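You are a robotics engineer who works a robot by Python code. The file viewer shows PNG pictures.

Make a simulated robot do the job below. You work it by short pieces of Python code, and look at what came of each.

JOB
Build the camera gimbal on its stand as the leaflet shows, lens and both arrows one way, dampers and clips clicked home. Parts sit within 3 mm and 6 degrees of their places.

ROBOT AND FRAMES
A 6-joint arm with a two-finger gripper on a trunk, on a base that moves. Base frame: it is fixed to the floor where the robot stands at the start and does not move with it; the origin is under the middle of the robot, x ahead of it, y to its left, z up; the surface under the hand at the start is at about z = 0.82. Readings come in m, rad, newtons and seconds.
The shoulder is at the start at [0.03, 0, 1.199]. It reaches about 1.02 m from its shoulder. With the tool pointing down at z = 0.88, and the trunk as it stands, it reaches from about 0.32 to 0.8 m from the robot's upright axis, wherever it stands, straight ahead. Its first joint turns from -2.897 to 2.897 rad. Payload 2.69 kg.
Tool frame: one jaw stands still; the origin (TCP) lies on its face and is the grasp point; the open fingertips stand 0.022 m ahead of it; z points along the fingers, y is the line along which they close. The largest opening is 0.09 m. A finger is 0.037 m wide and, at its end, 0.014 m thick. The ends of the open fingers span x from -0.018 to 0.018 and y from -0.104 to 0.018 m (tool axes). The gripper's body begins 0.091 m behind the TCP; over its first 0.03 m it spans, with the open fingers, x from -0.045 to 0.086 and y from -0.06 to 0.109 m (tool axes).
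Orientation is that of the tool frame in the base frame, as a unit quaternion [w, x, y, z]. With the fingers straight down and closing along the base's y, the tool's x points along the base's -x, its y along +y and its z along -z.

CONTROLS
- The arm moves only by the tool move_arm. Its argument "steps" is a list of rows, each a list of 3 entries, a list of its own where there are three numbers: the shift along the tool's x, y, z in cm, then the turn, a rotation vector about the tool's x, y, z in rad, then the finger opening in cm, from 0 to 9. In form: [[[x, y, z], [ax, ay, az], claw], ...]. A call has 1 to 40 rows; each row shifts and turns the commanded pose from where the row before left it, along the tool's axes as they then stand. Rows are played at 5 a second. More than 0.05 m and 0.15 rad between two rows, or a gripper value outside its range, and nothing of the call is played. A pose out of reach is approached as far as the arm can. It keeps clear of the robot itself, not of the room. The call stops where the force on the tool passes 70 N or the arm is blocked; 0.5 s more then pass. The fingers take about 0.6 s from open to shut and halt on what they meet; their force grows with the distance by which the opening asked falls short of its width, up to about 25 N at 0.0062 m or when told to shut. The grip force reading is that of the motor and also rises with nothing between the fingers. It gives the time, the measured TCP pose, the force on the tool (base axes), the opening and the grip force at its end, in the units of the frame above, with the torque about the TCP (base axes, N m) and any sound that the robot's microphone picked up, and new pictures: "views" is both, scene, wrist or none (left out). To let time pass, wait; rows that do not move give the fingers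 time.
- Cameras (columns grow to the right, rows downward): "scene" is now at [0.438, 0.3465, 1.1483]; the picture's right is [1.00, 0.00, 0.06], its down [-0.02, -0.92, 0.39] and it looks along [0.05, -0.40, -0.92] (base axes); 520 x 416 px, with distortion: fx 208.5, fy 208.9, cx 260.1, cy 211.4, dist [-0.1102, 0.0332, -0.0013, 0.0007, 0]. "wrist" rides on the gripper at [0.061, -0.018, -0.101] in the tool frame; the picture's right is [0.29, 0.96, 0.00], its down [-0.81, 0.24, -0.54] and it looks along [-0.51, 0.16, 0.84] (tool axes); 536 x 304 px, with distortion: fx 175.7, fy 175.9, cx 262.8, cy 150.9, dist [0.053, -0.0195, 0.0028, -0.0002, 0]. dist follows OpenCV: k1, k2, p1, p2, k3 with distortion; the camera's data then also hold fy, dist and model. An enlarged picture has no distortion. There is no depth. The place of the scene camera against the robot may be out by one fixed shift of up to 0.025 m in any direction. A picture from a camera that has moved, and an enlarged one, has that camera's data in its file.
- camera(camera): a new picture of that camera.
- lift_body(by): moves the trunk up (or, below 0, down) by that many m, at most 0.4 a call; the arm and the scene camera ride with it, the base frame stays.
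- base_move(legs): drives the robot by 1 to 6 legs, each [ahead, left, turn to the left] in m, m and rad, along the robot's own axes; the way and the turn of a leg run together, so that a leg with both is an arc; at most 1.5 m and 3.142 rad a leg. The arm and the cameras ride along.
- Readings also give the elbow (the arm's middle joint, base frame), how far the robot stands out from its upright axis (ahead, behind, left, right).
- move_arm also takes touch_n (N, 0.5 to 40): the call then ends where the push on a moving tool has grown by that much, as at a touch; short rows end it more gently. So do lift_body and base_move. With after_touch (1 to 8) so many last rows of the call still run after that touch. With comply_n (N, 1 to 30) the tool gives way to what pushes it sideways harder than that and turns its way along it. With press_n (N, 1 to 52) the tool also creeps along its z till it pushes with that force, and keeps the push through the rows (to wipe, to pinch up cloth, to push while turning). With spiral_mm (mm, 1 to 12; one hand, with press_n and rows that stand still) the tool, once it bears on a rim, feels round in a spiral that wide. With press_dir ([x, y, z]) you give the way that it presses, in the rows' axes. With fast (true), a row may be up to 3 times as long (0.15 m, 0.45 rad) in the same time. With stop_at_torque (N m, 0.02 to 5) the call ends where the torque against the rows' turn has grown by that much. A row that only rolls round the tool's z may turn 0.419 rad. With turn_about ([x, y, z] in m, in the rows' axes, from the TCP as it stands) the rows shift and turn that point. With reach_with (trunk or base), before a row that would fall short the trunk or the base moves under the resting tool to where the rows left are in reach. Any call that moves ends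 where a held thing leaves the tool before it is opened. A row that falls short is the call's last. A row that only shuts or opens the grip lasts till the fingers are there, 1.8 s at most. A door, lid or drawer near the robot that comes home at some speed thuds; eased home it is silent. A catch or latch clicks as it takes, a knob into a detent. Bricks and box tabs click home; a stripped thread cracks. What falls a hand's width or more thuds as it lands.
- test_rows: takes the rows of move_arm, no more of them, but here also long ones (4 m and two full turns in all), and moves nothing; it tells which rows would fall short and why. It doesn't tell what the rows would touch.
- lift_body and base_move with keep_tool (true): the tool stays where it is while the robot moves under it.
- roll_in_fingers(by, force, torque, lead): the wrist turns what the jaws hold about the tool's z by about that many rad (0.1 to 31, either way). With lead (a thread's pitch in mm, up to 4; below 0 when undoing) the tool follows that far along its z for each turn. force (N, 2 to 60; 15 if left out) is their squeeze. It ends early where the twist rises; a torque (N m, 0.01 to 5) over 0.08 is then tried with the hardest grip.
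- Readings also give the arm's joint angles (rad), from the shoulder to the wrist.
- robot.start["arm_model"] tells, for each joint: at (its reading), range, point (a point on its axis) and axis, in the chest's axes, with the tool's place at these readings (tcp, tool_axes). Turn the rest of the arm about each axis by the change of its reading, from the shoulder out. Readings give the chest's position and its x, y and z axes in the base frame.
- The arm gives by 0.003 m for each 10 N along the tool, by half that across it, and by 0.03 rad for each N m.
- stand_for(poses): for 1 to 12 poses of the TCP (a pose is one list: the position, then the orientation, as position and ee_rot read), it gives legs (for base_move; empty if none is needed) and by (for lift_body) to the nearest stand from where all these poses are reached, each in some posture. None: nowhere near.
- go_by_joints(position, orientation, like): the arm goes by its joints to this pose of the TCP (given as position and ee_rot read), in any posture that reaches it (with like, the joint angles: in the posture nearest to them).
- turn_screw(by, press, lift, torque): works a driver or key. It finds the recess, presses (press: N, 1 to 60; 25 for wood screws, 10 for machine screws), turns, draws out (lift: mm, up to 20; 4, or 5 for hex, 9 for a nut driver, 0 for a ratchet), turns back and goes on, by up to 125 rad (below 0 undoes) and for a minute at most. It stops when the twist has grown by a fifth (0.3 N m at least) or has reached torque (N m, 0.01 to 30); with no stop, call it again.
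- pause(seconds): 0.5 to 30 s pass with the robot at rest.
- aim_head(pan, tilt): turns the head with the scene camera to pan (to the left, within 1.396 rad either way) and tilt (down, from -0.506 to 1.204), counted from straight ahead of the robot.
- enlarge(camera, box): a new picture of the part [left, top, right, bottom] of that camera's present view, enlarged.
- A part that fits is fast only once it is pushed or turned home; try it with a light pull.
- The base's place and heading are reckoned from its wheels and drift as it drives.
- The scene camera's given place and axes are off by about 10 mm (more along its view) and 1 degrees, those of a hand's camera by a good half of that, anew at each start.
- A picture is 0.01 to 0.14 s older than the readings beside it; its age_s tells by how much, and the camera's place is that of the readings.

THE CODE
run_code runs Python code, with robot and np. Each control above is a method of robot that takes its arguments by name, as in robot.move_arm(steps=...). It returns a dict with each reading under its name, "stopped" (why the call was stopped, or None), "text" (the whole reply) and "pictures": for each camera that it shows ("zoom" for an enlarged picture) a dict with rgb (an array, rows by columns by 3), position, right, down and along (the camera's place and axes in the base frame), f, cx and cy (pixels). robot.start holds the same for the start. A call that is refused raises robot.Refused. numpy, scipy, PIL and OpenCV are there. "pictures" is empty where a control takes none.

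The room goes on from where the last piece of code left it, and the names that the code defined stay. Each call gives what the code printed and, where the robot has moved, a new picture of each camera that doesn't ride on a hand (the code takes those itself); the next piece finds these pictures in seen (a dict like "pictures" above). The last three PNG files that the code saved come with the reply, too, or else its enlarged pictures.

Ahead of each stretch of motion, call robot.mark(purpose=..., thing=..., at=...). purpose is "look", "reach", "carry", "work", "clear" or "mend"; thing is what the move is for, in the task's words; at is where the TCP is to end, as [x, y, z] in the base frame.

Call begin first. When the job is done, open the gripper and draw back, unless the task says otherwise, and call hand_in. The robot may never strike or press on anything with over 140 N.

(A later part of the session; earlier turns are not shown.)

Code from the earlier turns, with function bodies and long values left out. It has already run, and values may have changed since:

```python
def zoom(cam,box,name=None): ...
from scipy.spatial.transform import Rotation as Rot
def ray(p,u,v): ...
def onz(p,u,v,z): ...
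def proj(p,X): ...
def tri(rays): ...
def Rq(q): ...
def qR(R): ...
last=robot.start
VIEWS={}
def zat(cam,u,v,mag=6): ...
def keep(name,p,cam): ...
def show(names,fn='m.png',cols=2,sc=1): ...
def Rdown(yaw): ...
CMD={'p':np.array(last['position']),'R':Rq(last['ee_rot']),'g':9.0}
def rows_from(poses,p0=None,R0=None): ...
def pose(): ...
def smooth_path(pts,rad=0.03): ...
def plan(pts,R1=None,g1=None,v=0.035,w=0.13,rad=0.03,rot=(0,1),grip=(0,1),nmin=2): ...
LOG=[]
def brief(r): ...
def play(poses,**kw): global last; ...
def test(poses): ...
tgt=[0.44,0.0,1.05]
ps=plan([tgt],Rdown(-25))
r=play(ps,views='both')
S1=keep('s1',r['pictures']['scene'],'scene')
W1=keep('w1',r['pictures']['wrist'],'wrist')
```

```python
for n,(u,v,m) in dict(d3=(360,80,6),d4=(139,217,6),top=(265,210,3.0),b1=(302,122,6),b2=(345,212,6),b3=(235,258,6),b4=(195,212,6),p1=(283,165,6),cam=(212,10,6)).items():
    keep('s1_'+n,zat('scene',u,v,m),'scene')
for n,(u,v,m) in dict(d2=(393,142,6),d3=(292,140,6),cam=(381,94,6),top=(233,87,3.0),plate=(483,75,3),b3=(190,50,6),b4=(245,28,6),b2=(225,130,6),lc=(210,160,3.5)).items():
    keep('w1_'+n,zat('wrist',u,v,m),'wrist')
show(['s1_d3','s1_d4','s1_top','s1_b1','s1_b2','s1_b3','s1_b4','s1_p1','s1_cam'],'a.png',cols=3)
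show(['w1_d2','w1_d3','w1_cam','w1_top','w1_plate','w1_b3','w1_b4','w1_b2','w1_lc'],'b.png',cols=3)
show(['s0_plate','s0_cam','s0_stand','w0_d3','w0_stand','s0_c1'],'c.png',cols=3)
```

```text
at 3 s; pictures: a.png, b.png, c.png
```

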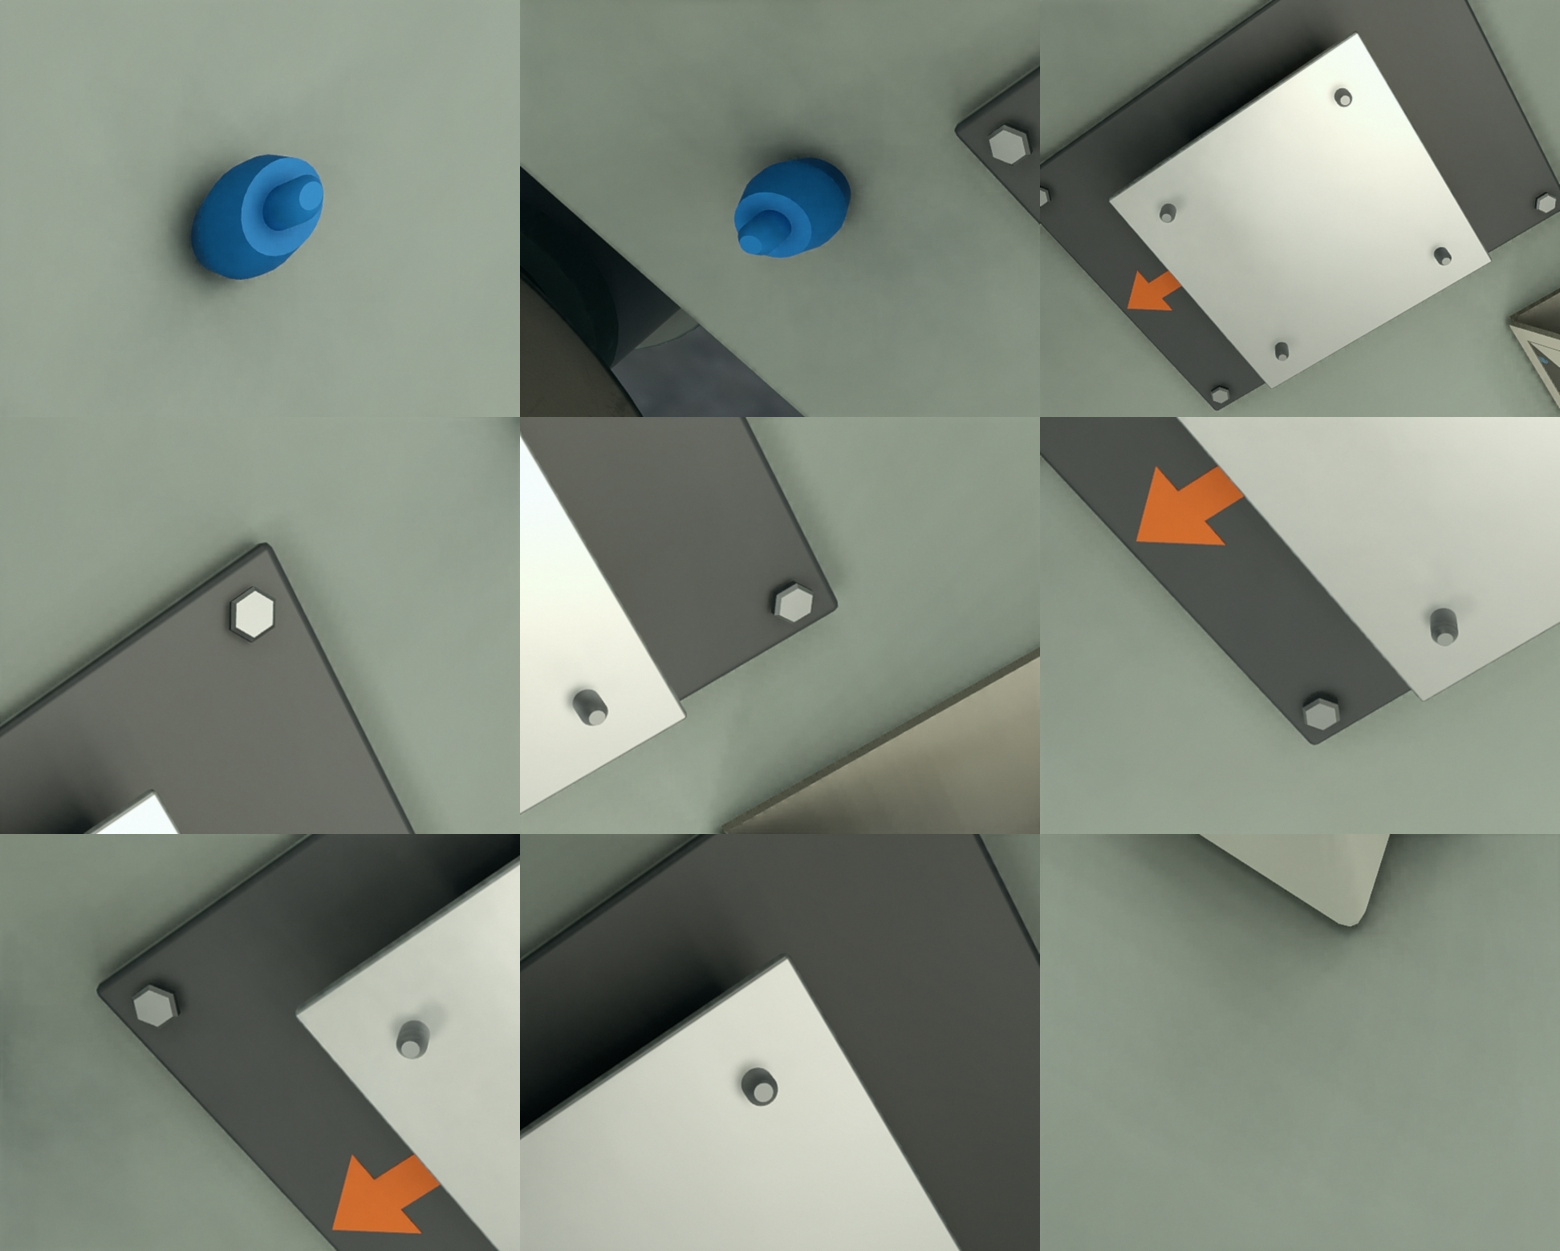

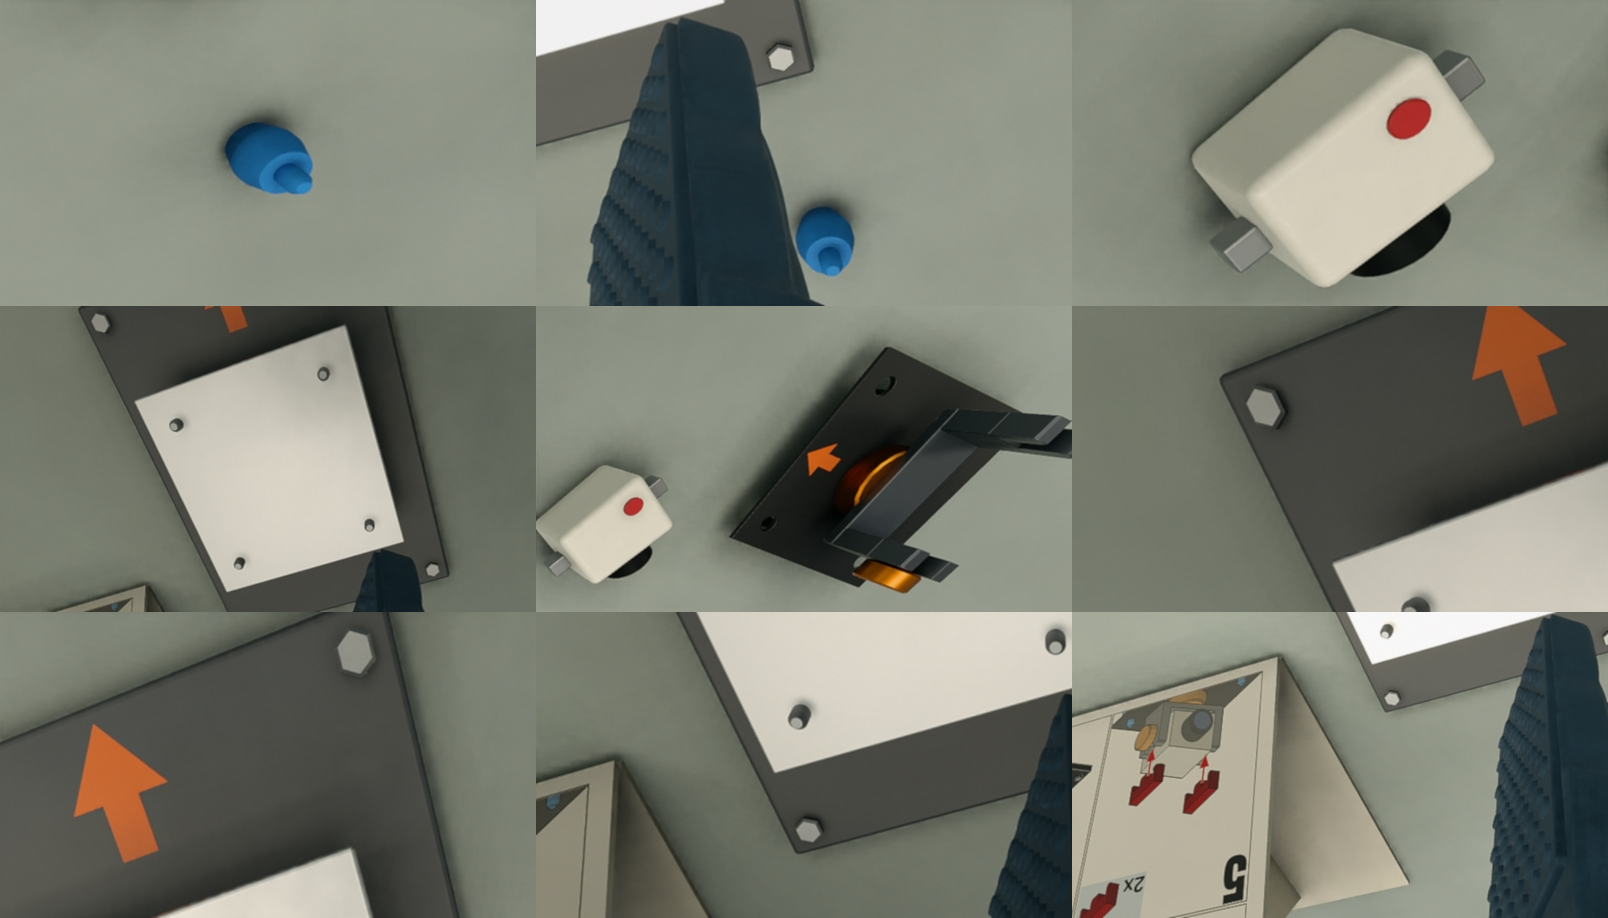

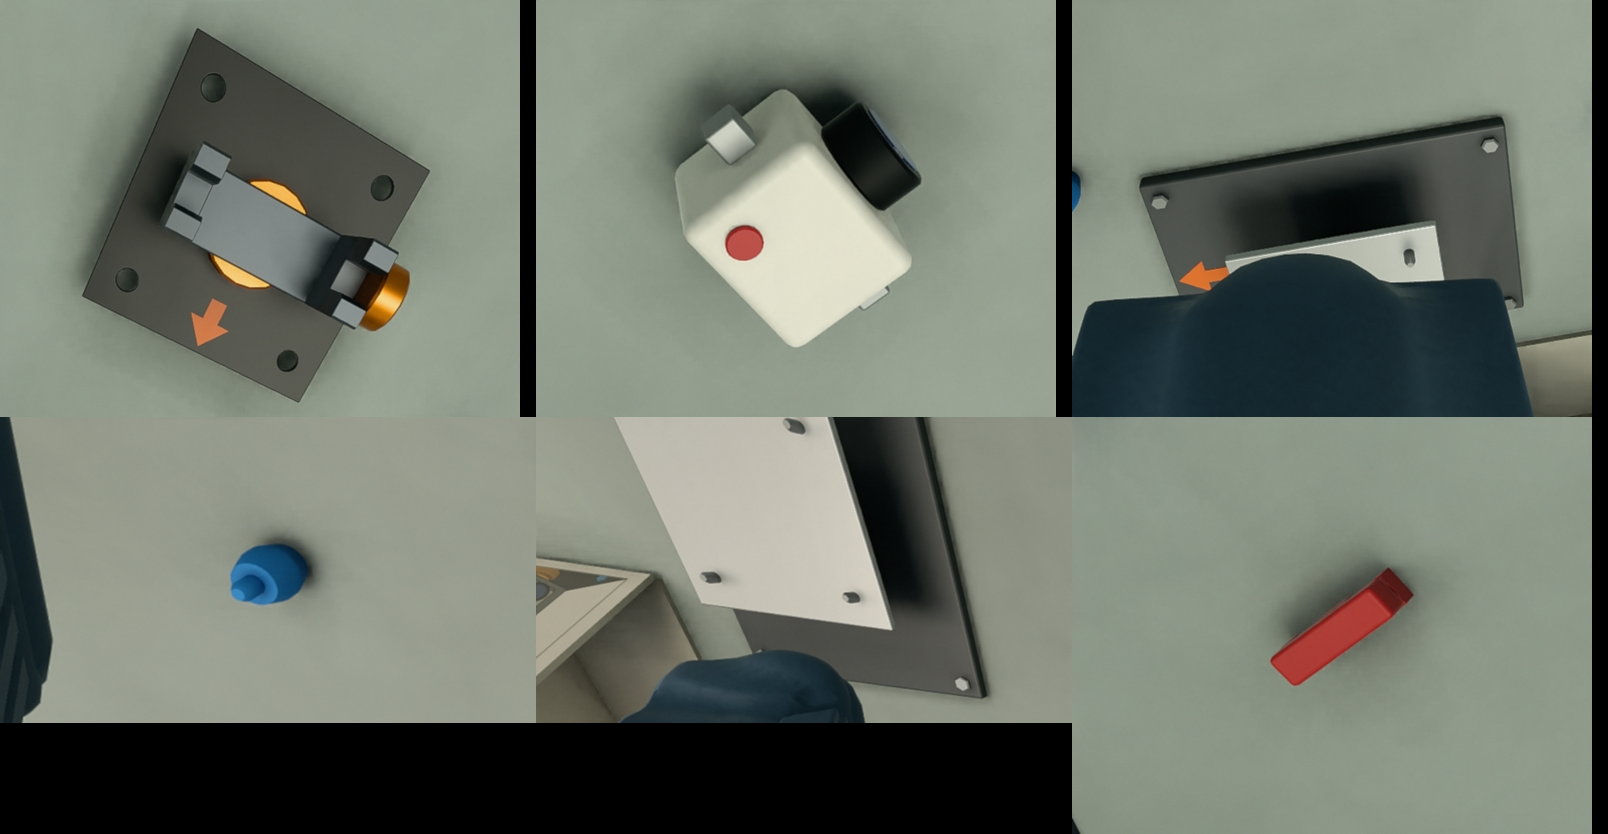

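```python
from scipy.optimize import least_squares
OBS={
's1_d3':dict(D3=(310.5,195.5)),'s1_d4':dict(D4=(231,244),B4=(488,146)),
's1_top':dict(P1=(305.5,100),P2=(406,260),P3=(242,356),P4=(126,217.5),W1=(317.5,35),W2=(451,261),W3=(232,388),W4=(70,202),B2=(507,203),B3=(180,396),SA=(87,308)),
's1_b1':dict(B1=(254.5,197),W1=(155,376)),'s1_b2':dict(B2=(275,187),P2=(77,300.5),W2=(166,299)),
's1_b3':dict(B3=(281,298),P3=(404.5,222),SA=(96,124),SAl=(116,49),SAr=(185.5,128),W3=(384,284)),
's1_b4':dict(B4=(153.5,173),P4=(410.5,215),W4=(297,182),SA=(332,395.5),SAl=(352,321),SAr=(422,399.5)),
's1_p1':dict(P1=(243.5,258.5),W1=(268,125)),
'w1_d2':dict(D2=(303.5,186)),'w1_d3':dict(D3=(296,269),B1=(245,58.5)),'w1_cam':dict(btn=(338,119)),
'w1_top':dict(P4=(323.5,68.5),P3=(174.5,120),P2=(239,259),P1=(370,221),W4=(346,20),W3=(135,96),W2=(227.5,286),W1=(403.5,235),B1=(433,264),B3=(99.5,17.5)),
'w1_plate':dict(btn=(97.5,200.5),GA=(271,149),Ga=(353,42),Gb=(195,231),Ha=(349.5,79),Hb=(232,217.5)),
'w1_b3':dict(B3=(191,101),SAr=(400,74),SAl=(495,38),W3=(261,258)),
'w1_b4':dict(B4=(355,40),SA=(93.5,111.5),SAr=(73.5,204.5),SAl=(168,169.5),W4=(353,238)),
'w1_b2':dict(P2=(262,109.5),P1=(520,35),W2=(239,161),B2=(272,219.5)),
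's0_plate':dict(Gc=(197.5,28.5),Gd=(430,171),Gb=(299,402),Ga=(82.5,296),Hc=(213,87.5),Hd=(382.5,188),Hb=(287.5,360.5),Ha=(127,279.5),GA=(198,346)),
's0_cam':dict(btn=(208,244)),'s0_stand':dict(B4=(87.5,203),B1=(418.5,146.5),P1=(338.5,263),SA=(107,281),W1=(363,226),W4=(154,261)),
'w0_d3':dict(D3=(238,177)),'w0_stand':dict(P2=(168.5,160),P1=(311,180.5),P4=(251.5,7),W2=(165,186),W1=(355,212.5),B1=(425.5,267)),
's0_d1':dict(D1=(217.5,228)),'s0_d2':dict(D2=(287,240)),'s0_d3':dict(D3=(277.5,246)),'s0_d4':dict(D4=(252,250.5)),
'w0_d2':dict(D2=(261,178)),'w0_cam':dict(btn=(266,123)),
'w0_plate':dict(Ga=(271,26),Gb=(133,177),Gc=(405,168),Ha=(269.5,67.5),Hb=(167.5,176.5),Hc=(369,169.5),GA=(201,110.5)),
}
CAL={'scene':np.zeros(7),'wrist':np.zeros(7)}; STN={}; PTS={}
def fix(p,cal=None,stn=None):
    if isinstance(p,str): p=VIEWS[p]
    cal=CAL if cal is None else cal; stn=STN if stn is None else stn
    c=cal[p['cam']]; Rc=np.stack([p['right'],p['down'],p['along']],1)
    o=p['position']+Rc@c[:3]; Rc=Rc@Rot.from_rotvec(c[3:6]).as_matrix()
    s=stn.get(p['t'])
    if s is not None:
        Q=Rot.from_rotvec(s[3:]).as_matrix(); o=p['tcp']+s[:3]+Q@(o-p['tcp']); Rc=Q@Rc
    q=dict(p); q.update(position=o,right=Rc[:,0],down=Rc[:,1],along=Rc[:,2],f=p['f']*(1+c[6]))
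    if 'fy' in p: q['fy']=p['fy']*(1+c[6])
    return q
SAMEZ=[['P1','P2','P3','P4'],['W1','W2','W3','W4'],['B1','B2','B3','B4'],['D1','D2','D3','D4'],['Ga','Gb','Gc','Gd','Ha','Hb','Hc','Hd'],['SA','SAl','SAr']]
def ba(sp=0.0005,sr=0.0015,sf=0.003,verbose=True):
    global CAL,STN,PTS
    names=sorted({n for o in OBS.values() for n in o}); ts=sorted({VIEWS[v]['t'] for v in OBS})
    X0=[]
    for n in names:
        rs=[ray(fix(v),*o[n]) for v,o in OBS.items() if n in o]
        if n in PTS: X0.append(PTS[n])
        elif len({tuple(r[0].round(3)) for r in rs})>1: X0.append(tri(rs)[0])
        else: o,d=rs[0]; X0.append(o+d*(0.84-o[2])/d[2])
    x0=np.r_[CAL['scene'],CAL['wrist'],np.concatenate([STN.get(t,np.zeros(6)) for t in ts]),np.ravel(X0)]
    def unpack(x):
        return {'scene':x[:7],'wrist':x[7:14]},{t:x[14+6*i:20+6*i] for i,t in enumerate(ts)},dict(zip(names,x[14+6*len(ts):].reshape(-1,3)))
    def res(x,det=False):
        cal,stn,pts=unpack(x); r=[];D=[]
        for v,o in OBS.items():
            p=fix(v,cal,stn); e=proj(p,np.array([pts[n] for n in o]))-np.array(list(o.values())); r.append(e.ravel()/0.8)
            if det: D+=[(v,n,ee) for n,ee in zip(o,e)]
        if det: return D
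        r.append(cal['scene']/np.r_[[.015]*3,[.02]*3,sf]); r.append(cal['wrist']/np.r_[[.005]*3,[.01]*3,sf])
        for t in ts: r.append(stn[t]/np.r_[[sp]*3,[sr]*3])
        for g in SAMEZ:
            z=np.array([pts[n][2] for n in g if n in pts]); r.append((z-z.mean())/0.0001)
        return np.concatenate(r)
    s=least_squares(res,x0,x_scale=0.001,loss='soft_l1',f_scale=2.5)
    CAL,STN,PTS=unpack(s.x); sd=unpack(np.sqrt(np.diag(np.linalg.pinv(s.jac.T@s.jac))))
    D=res(s.x,True); print('rms',np.sqrt(np.mean([e@e for _,_,e in D])),[(v,n,e.round(1)) for v,n,e in D if np.linalg.norm(e)>2.2])
    for c in CAL: print(c,(CAL[c]*1000).round(1),'+-',(sd[0][c]*1000).round(1))
    if verbose:
        for t in ts: print(t,(STN[t]*1000).round(2))
        for n in names: print(n,(PTS[n]*1000).round(1),(sd[2][n]*1000).round(1))
ba()
```

```text
rms 1.2094720850990235 [('w1_b2', 'B2', array([2.3, 0.6])), ('s0_stand', 'B4', array([-2.1, -2.5])), ('s0_stand', 'B1', array([ 1.3, -2.8])), ('s0_stand', 'SA', array([-1.7, -2.4])), ('w0_stand', 'P4', array([-0.8, -2.1])), ('w0_d2', 'D2', array([-2.3,  0.4])), ('w0_plate', 'Gc', array([-2.2, -0.7])), ('w0_plate', 'Hc', array([-2.2, -1. ]))]
scene [  4.6  -1.6  14.4   4.1  15.   -3.4 -31.8] +- [7.1 4.8 5.8 2.6 3.1 5.9 4.2]
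wrist [ -1.9  12.5   5.   -3.4 -15.9  -7.8  -4.6] +- [3.8 7.1 5.2 2.4 3.9 5.4 2.6]
0.0 [ 0.04  0.27 -2.56  1.09  0.21 -0.29]
3.5 [-0.04 -0.27  2.56 -1.5   0.24  0.4 ]
B1 [537.6  25.9 832.7] [8.  4.8 6.4]
B2 [ 559.9 -106.9  832.7] [8.4 5.4 6.4]
B3 [ 374.9 -137.5  832.7] [6.5 4.6 6.4]
B4 [353.9  -3.6 832.7] [6.1 3.8 6.4]
D1 [257.  305.7 853.2] [5.3 3.7 6.3]
D2 [606.3 235.1 853.2] [8.7 5.2 6.3]
D3 [611.7  37.7 853.2] [8.8 5.2 6.3]
D4 [302.6   5.  853.2] [5.6 3.5 6.3]
GA [473.5 293.2 842.3] [7.4 4.7 6.3]
Ga [425.2 313.7 842. ] [6.9 4.6 6.3]
Gb [518.7 268.1 842. ] [7.8 4.9 6.3]
Gc [470.6 406.4 842. ] [7.4 5.4 6.3]
Gd [564.2 361.2 842. ] [8.4 5.6 6.3]
Ha [443.2 320.2 842. ] [7.1 4.7 6.3]
Hb [512.4 286.6 842. ] [7.8 4.9 6.3]
Hc [476.8 388.3 842. ] [7.5 5.3 6.3]
Hd [545.7 354.8 842. ] [8.2 5.4 6.3]
P1 [489.   -9.9 873.6] [7.5 4.6 6.2]
P2 [501.8 -87.5 873.6] [7.7 5.  6.2]
P3 [ 424.  -100.2  873.6] [6.9 4.6 6.2]
P4 [411.7 -22.4 873.6] [6.7 4.2 6.2]
SA [358.  -71.3 829.4] [6.2 4.2 6.4]
SAl [372.5 -55.5 829.4] [6.4 4.1 6.4]
SAr [376.6 -82.1 829.4] [6.4 4.3 6.4]
W1 [502.    7.9 866.8] [7.6 4.6 6.2]
W2 [ 520.1 -100.7  866.7] [7.9 5.1 6.2]
W3 [ 411.1 -118.7  866.7] [6.8 4.7 6.2]
W4 [393.7  -9.4 866.8] [6.5 4.1 6.2]
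btn [483.1 187.6 866. ] [7.4 4.4 6.2]
at 3 s; pictures: none, as the robot has not moved
```

```python
ba(sf=0.05)
```

```text
rms 1.1612910330757336 [('w1_b4', 'W4', array([-2.3,  0.6])), ('w1_b2', 'B2', array([2.7, 0.8])), ('s0_stand', 'B4', array([-1.5, -2.5])), ('s0_stand', 'B1', array([ 1. , -2.6])), ('s0_stand', 'SA', array([-1.3, -2.5])), ('w0_stand', 'P4', array([-1.3, -2.2]))]
scene [  4.7  -0.7  16.5   7.1  14.8  -3.2 -44.1] +- [7.1 4.8 5.9 2.7 3.1 5.9 4.1]
wrist [ -1.6  12.5   4.7  -4.6 -16.5  -7.9  -6.9] +- [3.8 7.2 5.1 2.4 3.9 5.4 3.5]
0.0 [ 0.03  0.27 -2.65  1.65  0.15 -0.09]
3.5 [-0.03 -0.27  2.65 -2.01  0.46  0.18]
B1 [537.6  25.9 833.5] [8.1 4.7 6.4]
B2 [ 560.1 -107.   833.4] [8.4 5.4 6.4]
B3 [ 374.7 -137.6  833.4] [6.5 4.6 6.4]
B4 [353.7  -3.4 833.4] [6.1 3.8 6.4]
D1 [256.5 306.1 853.7] [5.3 3.7 6.3]
D2 [606.7 235.5 853.7] [8.8 5.2 6.3]
D3 [611.9  37.5 853.7] [8.8 5.2 6.3]
D4 [302.2   5.  853.7] [5.6 3.5 6.3]
GA [473.5 293.7 842.5] [7.4 4.7 6.3]
Ga [425.1 314.2 842.1] [6.9 4.6 6.3]
Gb [518.9 268.6 842.1] [7.9 4.9 6.3]
Gc [470.6 407.2 842.1] [7.5 5.4 6.3]
Gd [564.7 361.9 842.1] [8.4 5.6 6.3]
Ha [443.2 320.7 842.1] [7.1 4.7 6.3]
Hb [512.6 287.1 842.1] [7.8 4.9 6.3]
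Hc [476.9 389.  842.1] [7.5 5.3 6.3]
Hd [546.1 355.6 842.1] [8.2 5.4 6.3]
P1 [488.9 -10.  874.2] [7.6 4.6 6.2]
P2 [501.8 -87.6 874.2] [7.8 5.  6.2]
P3 [ 423.9 -100.3  874.2] [7.  4.6 6.2]
P4 [411.6 -22.5 874.2] [6.8 4.2 6.2]
SA [357.8 -71.2 830.2] [6.3 4.2 6.4]
SAl [372.3 -55.5 830.1] [6.4 4.1 6.4]
SAr [376.4 -82.  830.1] [6.5 4.3 6.4]
W1 [501.9   7.8 867.4] [7.7 4.6 6.2]
W2 [ 520.2 -100.9  867.3] [8.  5.1 6.2]
W3 [ 411.  -118.9  867.3] [6.9 4.7 6.3]
W4 [393.5  -9.4 867.4] [6.6 4.  6.2]
btn [483.1 187.9 866.5] [7.4 4.4 6.2]
at 3 s; pictures: none, as the robot has not moved
```

```python
NC=13
CAL={'scene':np.zeros(NC),'wrist':np.zeros(NC)}; STN={}
def fix(p,cal=None,stn=None):
    if isinstance(p,str): p=VIEWS[p]
    cal=CAL if cal is None else cal; stn=STN if stn is None else stn
    c=cal[p['cam']]; Rc=np.stack([p['right'],p['down'],p['along']],1)
    o=p['position']+Rc@c[:3]+c[10:13]; Rc=Rc@Rot.from_rotvec(c[3:6]).as_matrix()
    s=stn.get(p['t'])
    if s is not None:
        Q=Rot.from_rotvec(s[3:]).as_matrix(); o=p['tcp']+s[:3]+Q@(o-p['tcp']); Rc=Q@Rc
    q=dict(p); q.update(position=o,right=Rc[:,0],down=Rc[:,1],along=Rc[:,2],f=p['f']*(1+c[6]),cx=p['cx']+p['f']*c[7],cy=p['cy']+p['f']*c[8])
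    if 'fy' in p: q['fy']=p['fy']*(1+c[6])
    q['dist']=np.array(p.get('dist',np.zeros(5)))+np.array([c[9],0,0,0,0])
    return q
EXTRA=[]
def ba(sp=0.0005,sr=0.0015,sf=0.003,sc=1e-5,sk=1e-5,sb=1e-5,verbose=True):
    global CAL,STN,PTS
    names=sorted({n for o in OBS.values() for n in o}); ts=sorted({VIEWS[v]['t'] for v in OBS})
    X0=[]
    for n in names:
        rs=[ray(fix(v),*o[n]) for v,o in OBS.items() if n in o]
        if n in PTS: X0.append(PTS[n])
        elif len({tuple(r[0].round(3)) for r in rs})>1: X0.append(tri(rs)[0])
        else: o,d=rs[0]; X0.append(o+d*(0.84-o[2])/d[2])
    x0=np.r_[CAL['scene'],CAL['wrist'],np.concatenate([STN.get(t,np.zeros(6)) for t in ts]),np.ravel(X0)]
    def unpack(x):
        return {'scene':x[:NC],'wrist':x[NC:2*NC]},{t:x[2*NC+6*i:2*NC+6+6*i] for i,t in enumerate(ts)},dict(zip(names,x[2*NC+6*len(ts):].reshape(-1,3)))
    def res(x,det=False):
        cal,stn,pts=unpack(x); r=[];D=[]
        for v,o in OBS.items():
            p=fix(v,cal,stn); e=proj(p,np.array([pts[n] for n in o]))-np.array(list(o.values())); ee=e.ravel()/0.8
            r.append(ee/(1+(ee/3)**2)**0.25)
            if det: D+=[(v,n,ee) for n,ee in zip(o,e)]
        if det: return D
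        r.append(cal['scene']/np.r_[[.01]*3,[.02]*3,sf,sc,sc,sk,[sb]*3]); r.append(cal['wrist']/np.r_[[.005]*3,[.01]*3,sf,sc,sc,sk,[1e-5]*3])
        for t in ts: r.append(stn[t]/np.r_[[sp]*3,[sr]*3])
        for g in SAMEZ:
            z=np.array([pts[n][2] for n in g if n in pts]); r.append((z-z.mean())/0.0001)
        for f in EXTRA: r.append(np.atleast_1d(f(cal,stn,pts)))
        return np.concatenate(r)
    s=least_squares(res,x0,x_scale=0.001,max_nfev=40)
    CAL,STN,PTS=unpack(s.x); sd=unpack(np.sqrt(np.diag(np.linalg.pinv(s.jac.T@s.jac))))
    D=res(s.x,True); print('cost',round(s.cost,1),'rms',np.sqrt(np.mean([e@e for _,_,e in D])).round(2),[(v,n,e.round(1).tolist()) for v,n,e in D if np.linalg.norm(e)>2.5])
    for c in CAL: print(c,(CAL[c]*1000).round(1).tolist(),'+-',(sd[0][c]*1000).round(1).tolist())
    for t in ts: print(t,(STN[t]*1000).round(2))
    if verbose:
        for n in names: print(n,(PTS[n]*1000).round(1),(sd[2][n]*1000).round(1))
for kw in [dict(sb=0.015),dict(sf=0.02,sc=0.02),dict(sf=0.02,sc=0.02,sk=0.02),dict(sp=0.01,sr=0.02),dict(sp=0.01,sr=0.02,sf=0.02,sc=0.02,sk=0.02)]:
    CAL={'scene':np.zeros(NC),'wrist':np.zeros(NC)}; STN={}
    print(kw); ba(verbose=False,**kw)
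```

```text
{'sb': 0.015}
cost 32.9 rms 0.64 []
scene [4.0, 1.1, 2.9, -0.5, 13.5, -3.6, 2.8, -0.0, -0.0, 0.0, -9.8, 6.4, -4.5] +- [4.5, 5.0, 7.9, 2.1, 2.9, 5.5, 2.6, 0.0, 0.0, 0.0, 0.6, 0.6, 9.0]
wrist [-0.2, 1.2, 0.2, -8.2, -6.5, -4.5, -0.1, -0.0, -0.0, -0.0, 0.0, -0.0, 0.0] +- [3.5, 4.3, 4.6, 2.6, 3.6, 5.0, 2.2, 0.0, 0.0, 0.0, 0.0, 0.0, 0.0]
0.0 [ 0.02  0.05 -0.22  0.47 -0.01 -0.23]
3.5 [-0.02 -0.05  0.22 -0.67  0.04  0.28]
{'sf': 0.02, 'sc': 0.02}
cost 88.4 rms 1.03 [('s0_stand', 'B4', [-1.6, -3.0]), ('s0_stand', 'B1', [0.3, -2.5]), ('s0_stand', 'SA', [-1.4, -2.1]), ('w0_stand', 'B1', [2.5, 0.8])]
scene [1.0, -1.9, 11.0, -11.9, 7.0, 15.9, 6.4, -34.8, 26.9, 0.0, -0.0, 0.0, -0.0] +- [4.6, 4.3, 4.7, 5.0, 3.5, 6.0, 8.2, 4.6, 5.2, 0.0, 0.0, 0.0, 0.0]
wrist [4.4, 9.9, 3.4, -21.4, -19.7, -1.9, 23.6, 24.1, 13.5, -0.0, 0.0, -0.0, 0.0] +- [3.6, 4.2, 4.3, 5.4, 3.9, 5.0, 8.1, 3.2, 6.6, 0.0, 0.0, 0.0, 0.0]
0.0 [-0.11  0.24 -1.05  0.5   0.47  0.1 ]
3.5 [ 0.11 -0.24  1.05 -1.24 -0.56 -0.36]
{'sf': 0.02, 'sc': 0.02, 'sk': 0.02}
cost 87.1 rms 1.01 [('s0_stand', 'B4', [-1.6, -2.8])]
scene [1.0, -1.7, 11.1, -9.4, 8.6, 15.5, 2.5, -32.3, 22.6, 3.5, -0.0, 0.0, -0.0] +- [4.6, 4.3, 4.8, 5.2, 3.6, 6.1, 8.6, 4.9, 5.8, 3.7, 0.0, 0.0, 0.0]
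wrist [4.2, 10.0, 3.5, -23.1, -19.0, -2.0, 20.0, 24.4, 14.4, -1.7, 0.0, -0.0, 0.0] +- [3.6, 4.2, 4.3, 5.8, 3.9, 5.0, 8.6, 3.2, 6.6, 1.4, 0.0, 0.0, 0.0]
0.0 [-0.1   0.24 -1.05  0.69  0.83  0.63]
3.5 [ 0.1  -0.24  1.05 -1.54 -0.86 -0.87]
{'sp': 0.01, 'sr': 0.02}
cost 125.5 rms 1.35 [('s0_stand', 'B4', [-2.8, -2.1]), ('s0_stand', 'B1', [1.8, -2.6]), ('s0_stand', 'SA', [-2.3, -2.3]), ('w0_stand', 'P4', [-0.9, -2.5]), ('s0_d3', 'D3', [3.7, -0.8]), ('s0_d4', 'D4', [-2.6, 0.5]), ('w0_d2', 'D2', [-3.0, 0.0]), ('w0_plate', 'Gc', [-2.9, -0.2]), ('w0_plate', 'Hc', [-2.9, -0.6])]
scene [-5.8, -5.1, 10.5, 6.5, 8.7, -2.4, -12.4, -0.0, 0.0, 0.0, -0.0, 0.0, -0.0] +- [5.1, 5.9, 4.8, 7.7, 7.9, 8.6, 2.5, 0.0, 0.0, 0.0, 0.0, 0.0, 0.0]
wrist [-0.4, 2.6, -1.4, 0.3, -8.4, -0.1, -5.4, 0.0, 0.0, -0.0, 0.0, -0.0, 0.0] +- [4.5, 4.5, 4.5, 7.6, 7.9, 8.5, 2.3, 0.0, 0.0, 0.0, 0.0, 0.0, 0.0]
0.0 [  0.91   8.74  -2.63 -15.58  -5.11  -0.36]
3.5 [ -0.85  -8.78   2.66 -14.95  -2.23   1.68]
{'sp': 0.01, 'sr': 0.02, 'sf': 0.02, 'sc': 0.02, 'sk': 0.02}
cost 65.5 rms 0.88 []
scene [-6.4, -1.1, 16.1, -6.6, -7.6, -0.9, 1.3, -29.9, 20.8, 3.9, -0.0, -0.0, -0.0] +- [5.1, 5.9, 5.2, 8.9, 8.6, 8.7, 10.0, 5.5, 6.3, 4.4, 0.0, 0.0, 0.0]
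wrist [1.0, 3.6, -2.3, -14.5, -6.7, -3.5, 26.1, 22.9, 27.8, -3.3, 0.0, 0.0, 0.0] +- [4.5, 4.5, 4.5, 8.1, 8.0, 8.4, 10.2, 3.6, 7.5, 1.8, 0.0, 0.0, 0.0]
0.0 [ -1.53   4.1   -2.33 -11.89 -22.96   0.36]
3.5 [  1.61  -4.21   2.35 -23.77 -21.99  -1.95]
at 3 s; pictures: none, as the robot has not moved
```

```python
CAL={'scene':np.zeros(NC),'wrist':np.zeros(NC)}; STN={}
BA=dict(sb=0.015,sf=0.001)
ba(**BA)
print([np.linalg.norm(PTS[a]-PTS[b]).round(4) for a,b in [('P1','P2'),('P2','P3'),('P3','P4'),('P4','P1'),('Ha','Hb'),('Hb','Hd'),('Hd','Hc'),('Hc','Ha'),('Ga','Gb'),('Ga','Gc')]])
# finger pictures
keep('w1_f1',zat('wrist',270,160,3),'wrist');keep('w1_f2',zat('wrist',70,120,2.6),'wrist');keep('s1_f',zat('scene',250,345,3.4),'scene')
show(['w1_f1','w1_f2'],'a.png',sc=1.6);show(['s1_f'],'b.png',sc=1.6)
```

```text
cost 33.4 rms 0.65 []
scene [4.2, 1.2, 3.1, 0.1, 13.6, -3.6, 0.4, -0.0, -0.0, 0.0, -9.5, 6.3, -4.8] +- [4.5, 5.0, 7.9, 2.0, 2.9, 5.5, 1.0, 0.0, 0.0, 0.0, 0.6, 0.6, 9.0]
wrist [-0.2, 1.5, 0.4, -8.3, -6.8, -4.6, -0.0, -0.0, -0.0, -0.0, 0.0, -0.0, 0.0] +- [3.5, 4.3, 4.6, 2.5, 3.6, 5.0, 1.0, 0.0, 0.0, 0.0, 0.0, 0.0, 0.0]
0.0 [ 0.02  0.06 -0.26  0.57 -0.02 -0.2 ]
3.5 [-0.02 -0.06  0.26 -0.77  0.1   0.25]
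B1 [524.9  31.9 836.7] [5.  4.3 5.4]
B2 [545.9 -97.4 836.7] [5.3 4.7 5.4]
B3 [ 366.8 -126.8  836.7] [4.2 3.9 5.4]
B4 [346.    2.9 836.7] [3.9 3.4 5.4]
D1 [247.  309.2 855.3] [3.6 3.1 5.3]
D2 [594.4 238.5 855.3] [5.4 4.7 5.3]
D3 [598.5  43.4 855.3] [5.5 4.7 5.3]
D4 [294.5  10.9 855.3] [3.6 3.2 5.3]
GA [462.9 296.  844. ] [4.7 4.1 5.4]
Ga [414.9 316.4 843.4] [4.4 3.9 5.4]
Gb [507.8 271.1 843.4] [4.9 4.2 5.4]
Gc [460.1 409.6 843.5] [4.8 4.3 5.4]
Gd [553.4 364.2 843.5] [5.3 4.7 5.4]
Ha [432.8 322.9 843.5] [4.5 4.  5.4]
Hb [501.6 289.6 843.5] [4.9 4.2 5.4]
Hc [466.3 391.3 843.5] [4.8 4.3 5.4]
Hd [535.  357.9 843.5] [5.2 4.5 5.4]
P1 [477.6  -3.2 876.2] [4.7 4.1 5.3]
P2 [489.9 -78.8 876.2] [4.9 4.3 5.3]
P3 [414.1 -91.3 876.2] [4.4 4.  5.3]
P4 [401.9 -15.5 876.2] [4.2 3.7 5.3]
SA [350.4 -62.7 834.1] [4.  3.6 5.4]
SAl [364.4 -47.4 834.1] [4.  3.6 5.4]
SAr [368.4 -73.1 834.1] [4.1 3.7 5.4]
W1 [490.3  14.3 869.7] [4.8 4.1 5.3]
W2 [507.7 -91.5 869.7] [5.  4.5 5.3]
W3 [ 401.6 -109.   869.7] [4.4 4.  5.3]
W4 [384.4  -2.8 869.7] [4.1 3.6 5.3]
btn [472.3 190.9 867.6] [4.6 4.  5.3]
[np.float64(0.0766), np.float64(0.0768), np.float64(0.0767), np.float64(0.0767), np.float64(0.0765), np.float64(0.076), np.float64(0.0764), np.float64(0.0762), np.float64(0.1034), np.float64(0.1035)]
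at 3 s; pictures: a.png, b.png
```

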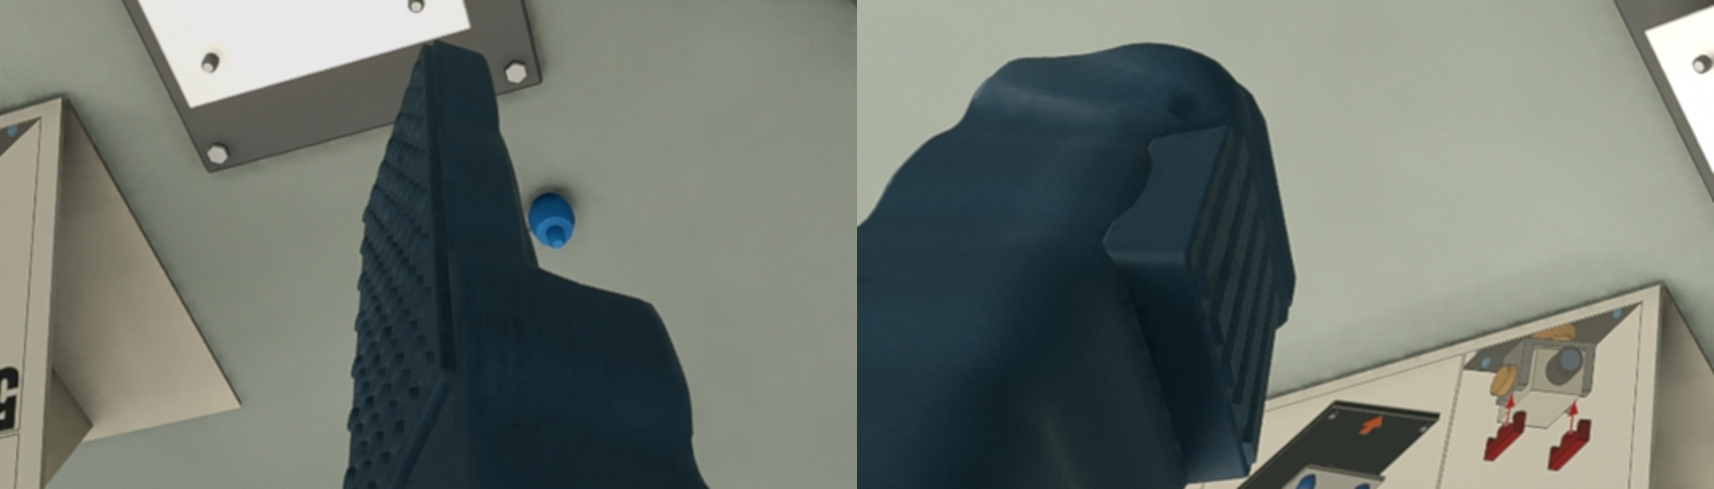

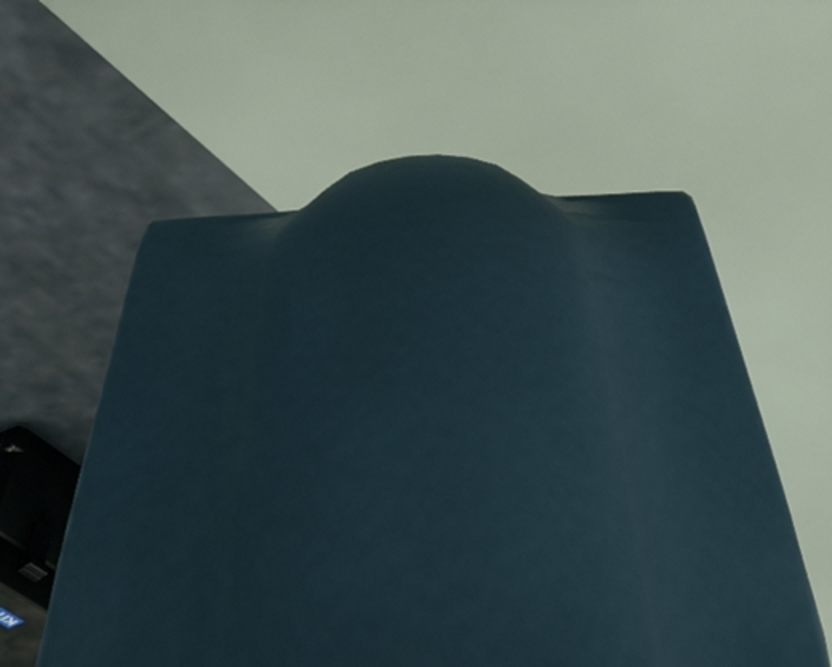

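```python
CMD['p'],_=pose()
R=Rdown(40)
tgt=PTS['D3']+R[:,1]*0.013; tgt[2]=0.905
CMD['R']=Rq(last['ee_rot'])
ps=plan([tgt+[0,0,0.04],tgt],R,3.5,rad=0.04,rot=(0,0.9),grip=(0.1,0.8),w=0.145); test(ps)
robot.mark(purpose='reach',thing='damper',at=[float(tgt[0]),float(tgt[1]),0.852])
r=play(ps,views='both')
keep('s2',r['pictures']['scene'],'scene');keep('w2',r['pictures']['wrist'],'wrist')
show(['w2'],'a.png',sc=2)
```

```text
12 every row is in reach
t 6.2 p [0.5906 0.0537 0.9048] err mm [ 0.4405  0.33   -0.2   ] rot err deg [ 0.33 -0.24 -0.38] F [0.1, 0.0, -0.2] T [-0.01, 0.0, -0.02] w 0.0346 gf 0.1 stopped None ["joints allow a turn about the tool's z of: [3.491, -2.269]"]
at 6 s; pictures: scene, a.png
```

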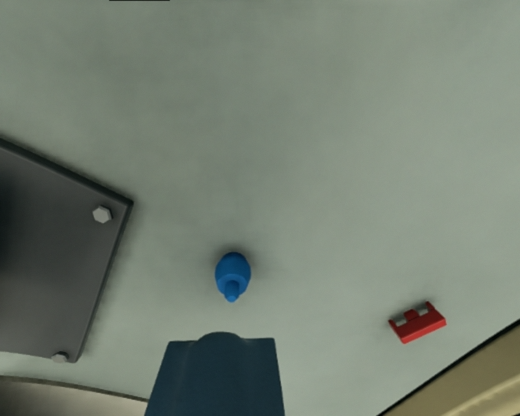

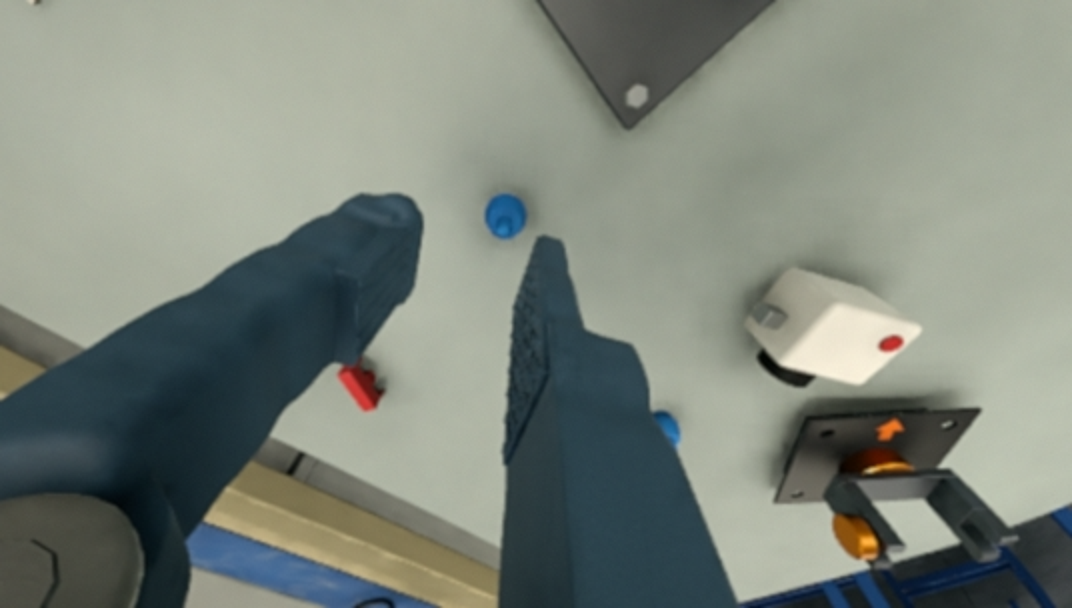

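```python
def zpt(name,cam,X,mag=6,base=None):
    p=fix(base or CUR[cam]); u,v=proj(p,X); return keep(name,zat(cam,u,v,mag),cam)
CUR={'scene':'s2','wrist':'w2'}
for n,(u,v,m) in dict(d3=(233,277,6),b1=(105,212,6),b2=(60,355,6),c2=(417,322,6),f=(220,360,3.6)).items():
    keep('s2_'+n,zat('scene',u,v,m),'scene')
for n,(u,v,m) in dict(d3=(253,108,6),b1=(318,48,6),cam=(417,163,4.2),plate=(447,243,3.2),c2=(182,192,6),f=(228,145,2.6)).items():
    keep('w2_'+n,zat('wrist',u,v,m),'wrist')
show(['s2_d3','s2_b1','s2_b2','s2_c2','s2_f'],'a.png',cols=3)
show(['w2_d3','w2_b1','w2_cam','w2_plate','w2_c2'],'b.png',cols=3)
show(['w2_f'],'c.png',sc=2.5)
```

```text
at 6 s; pictures: a.png, b.png, c.png
```

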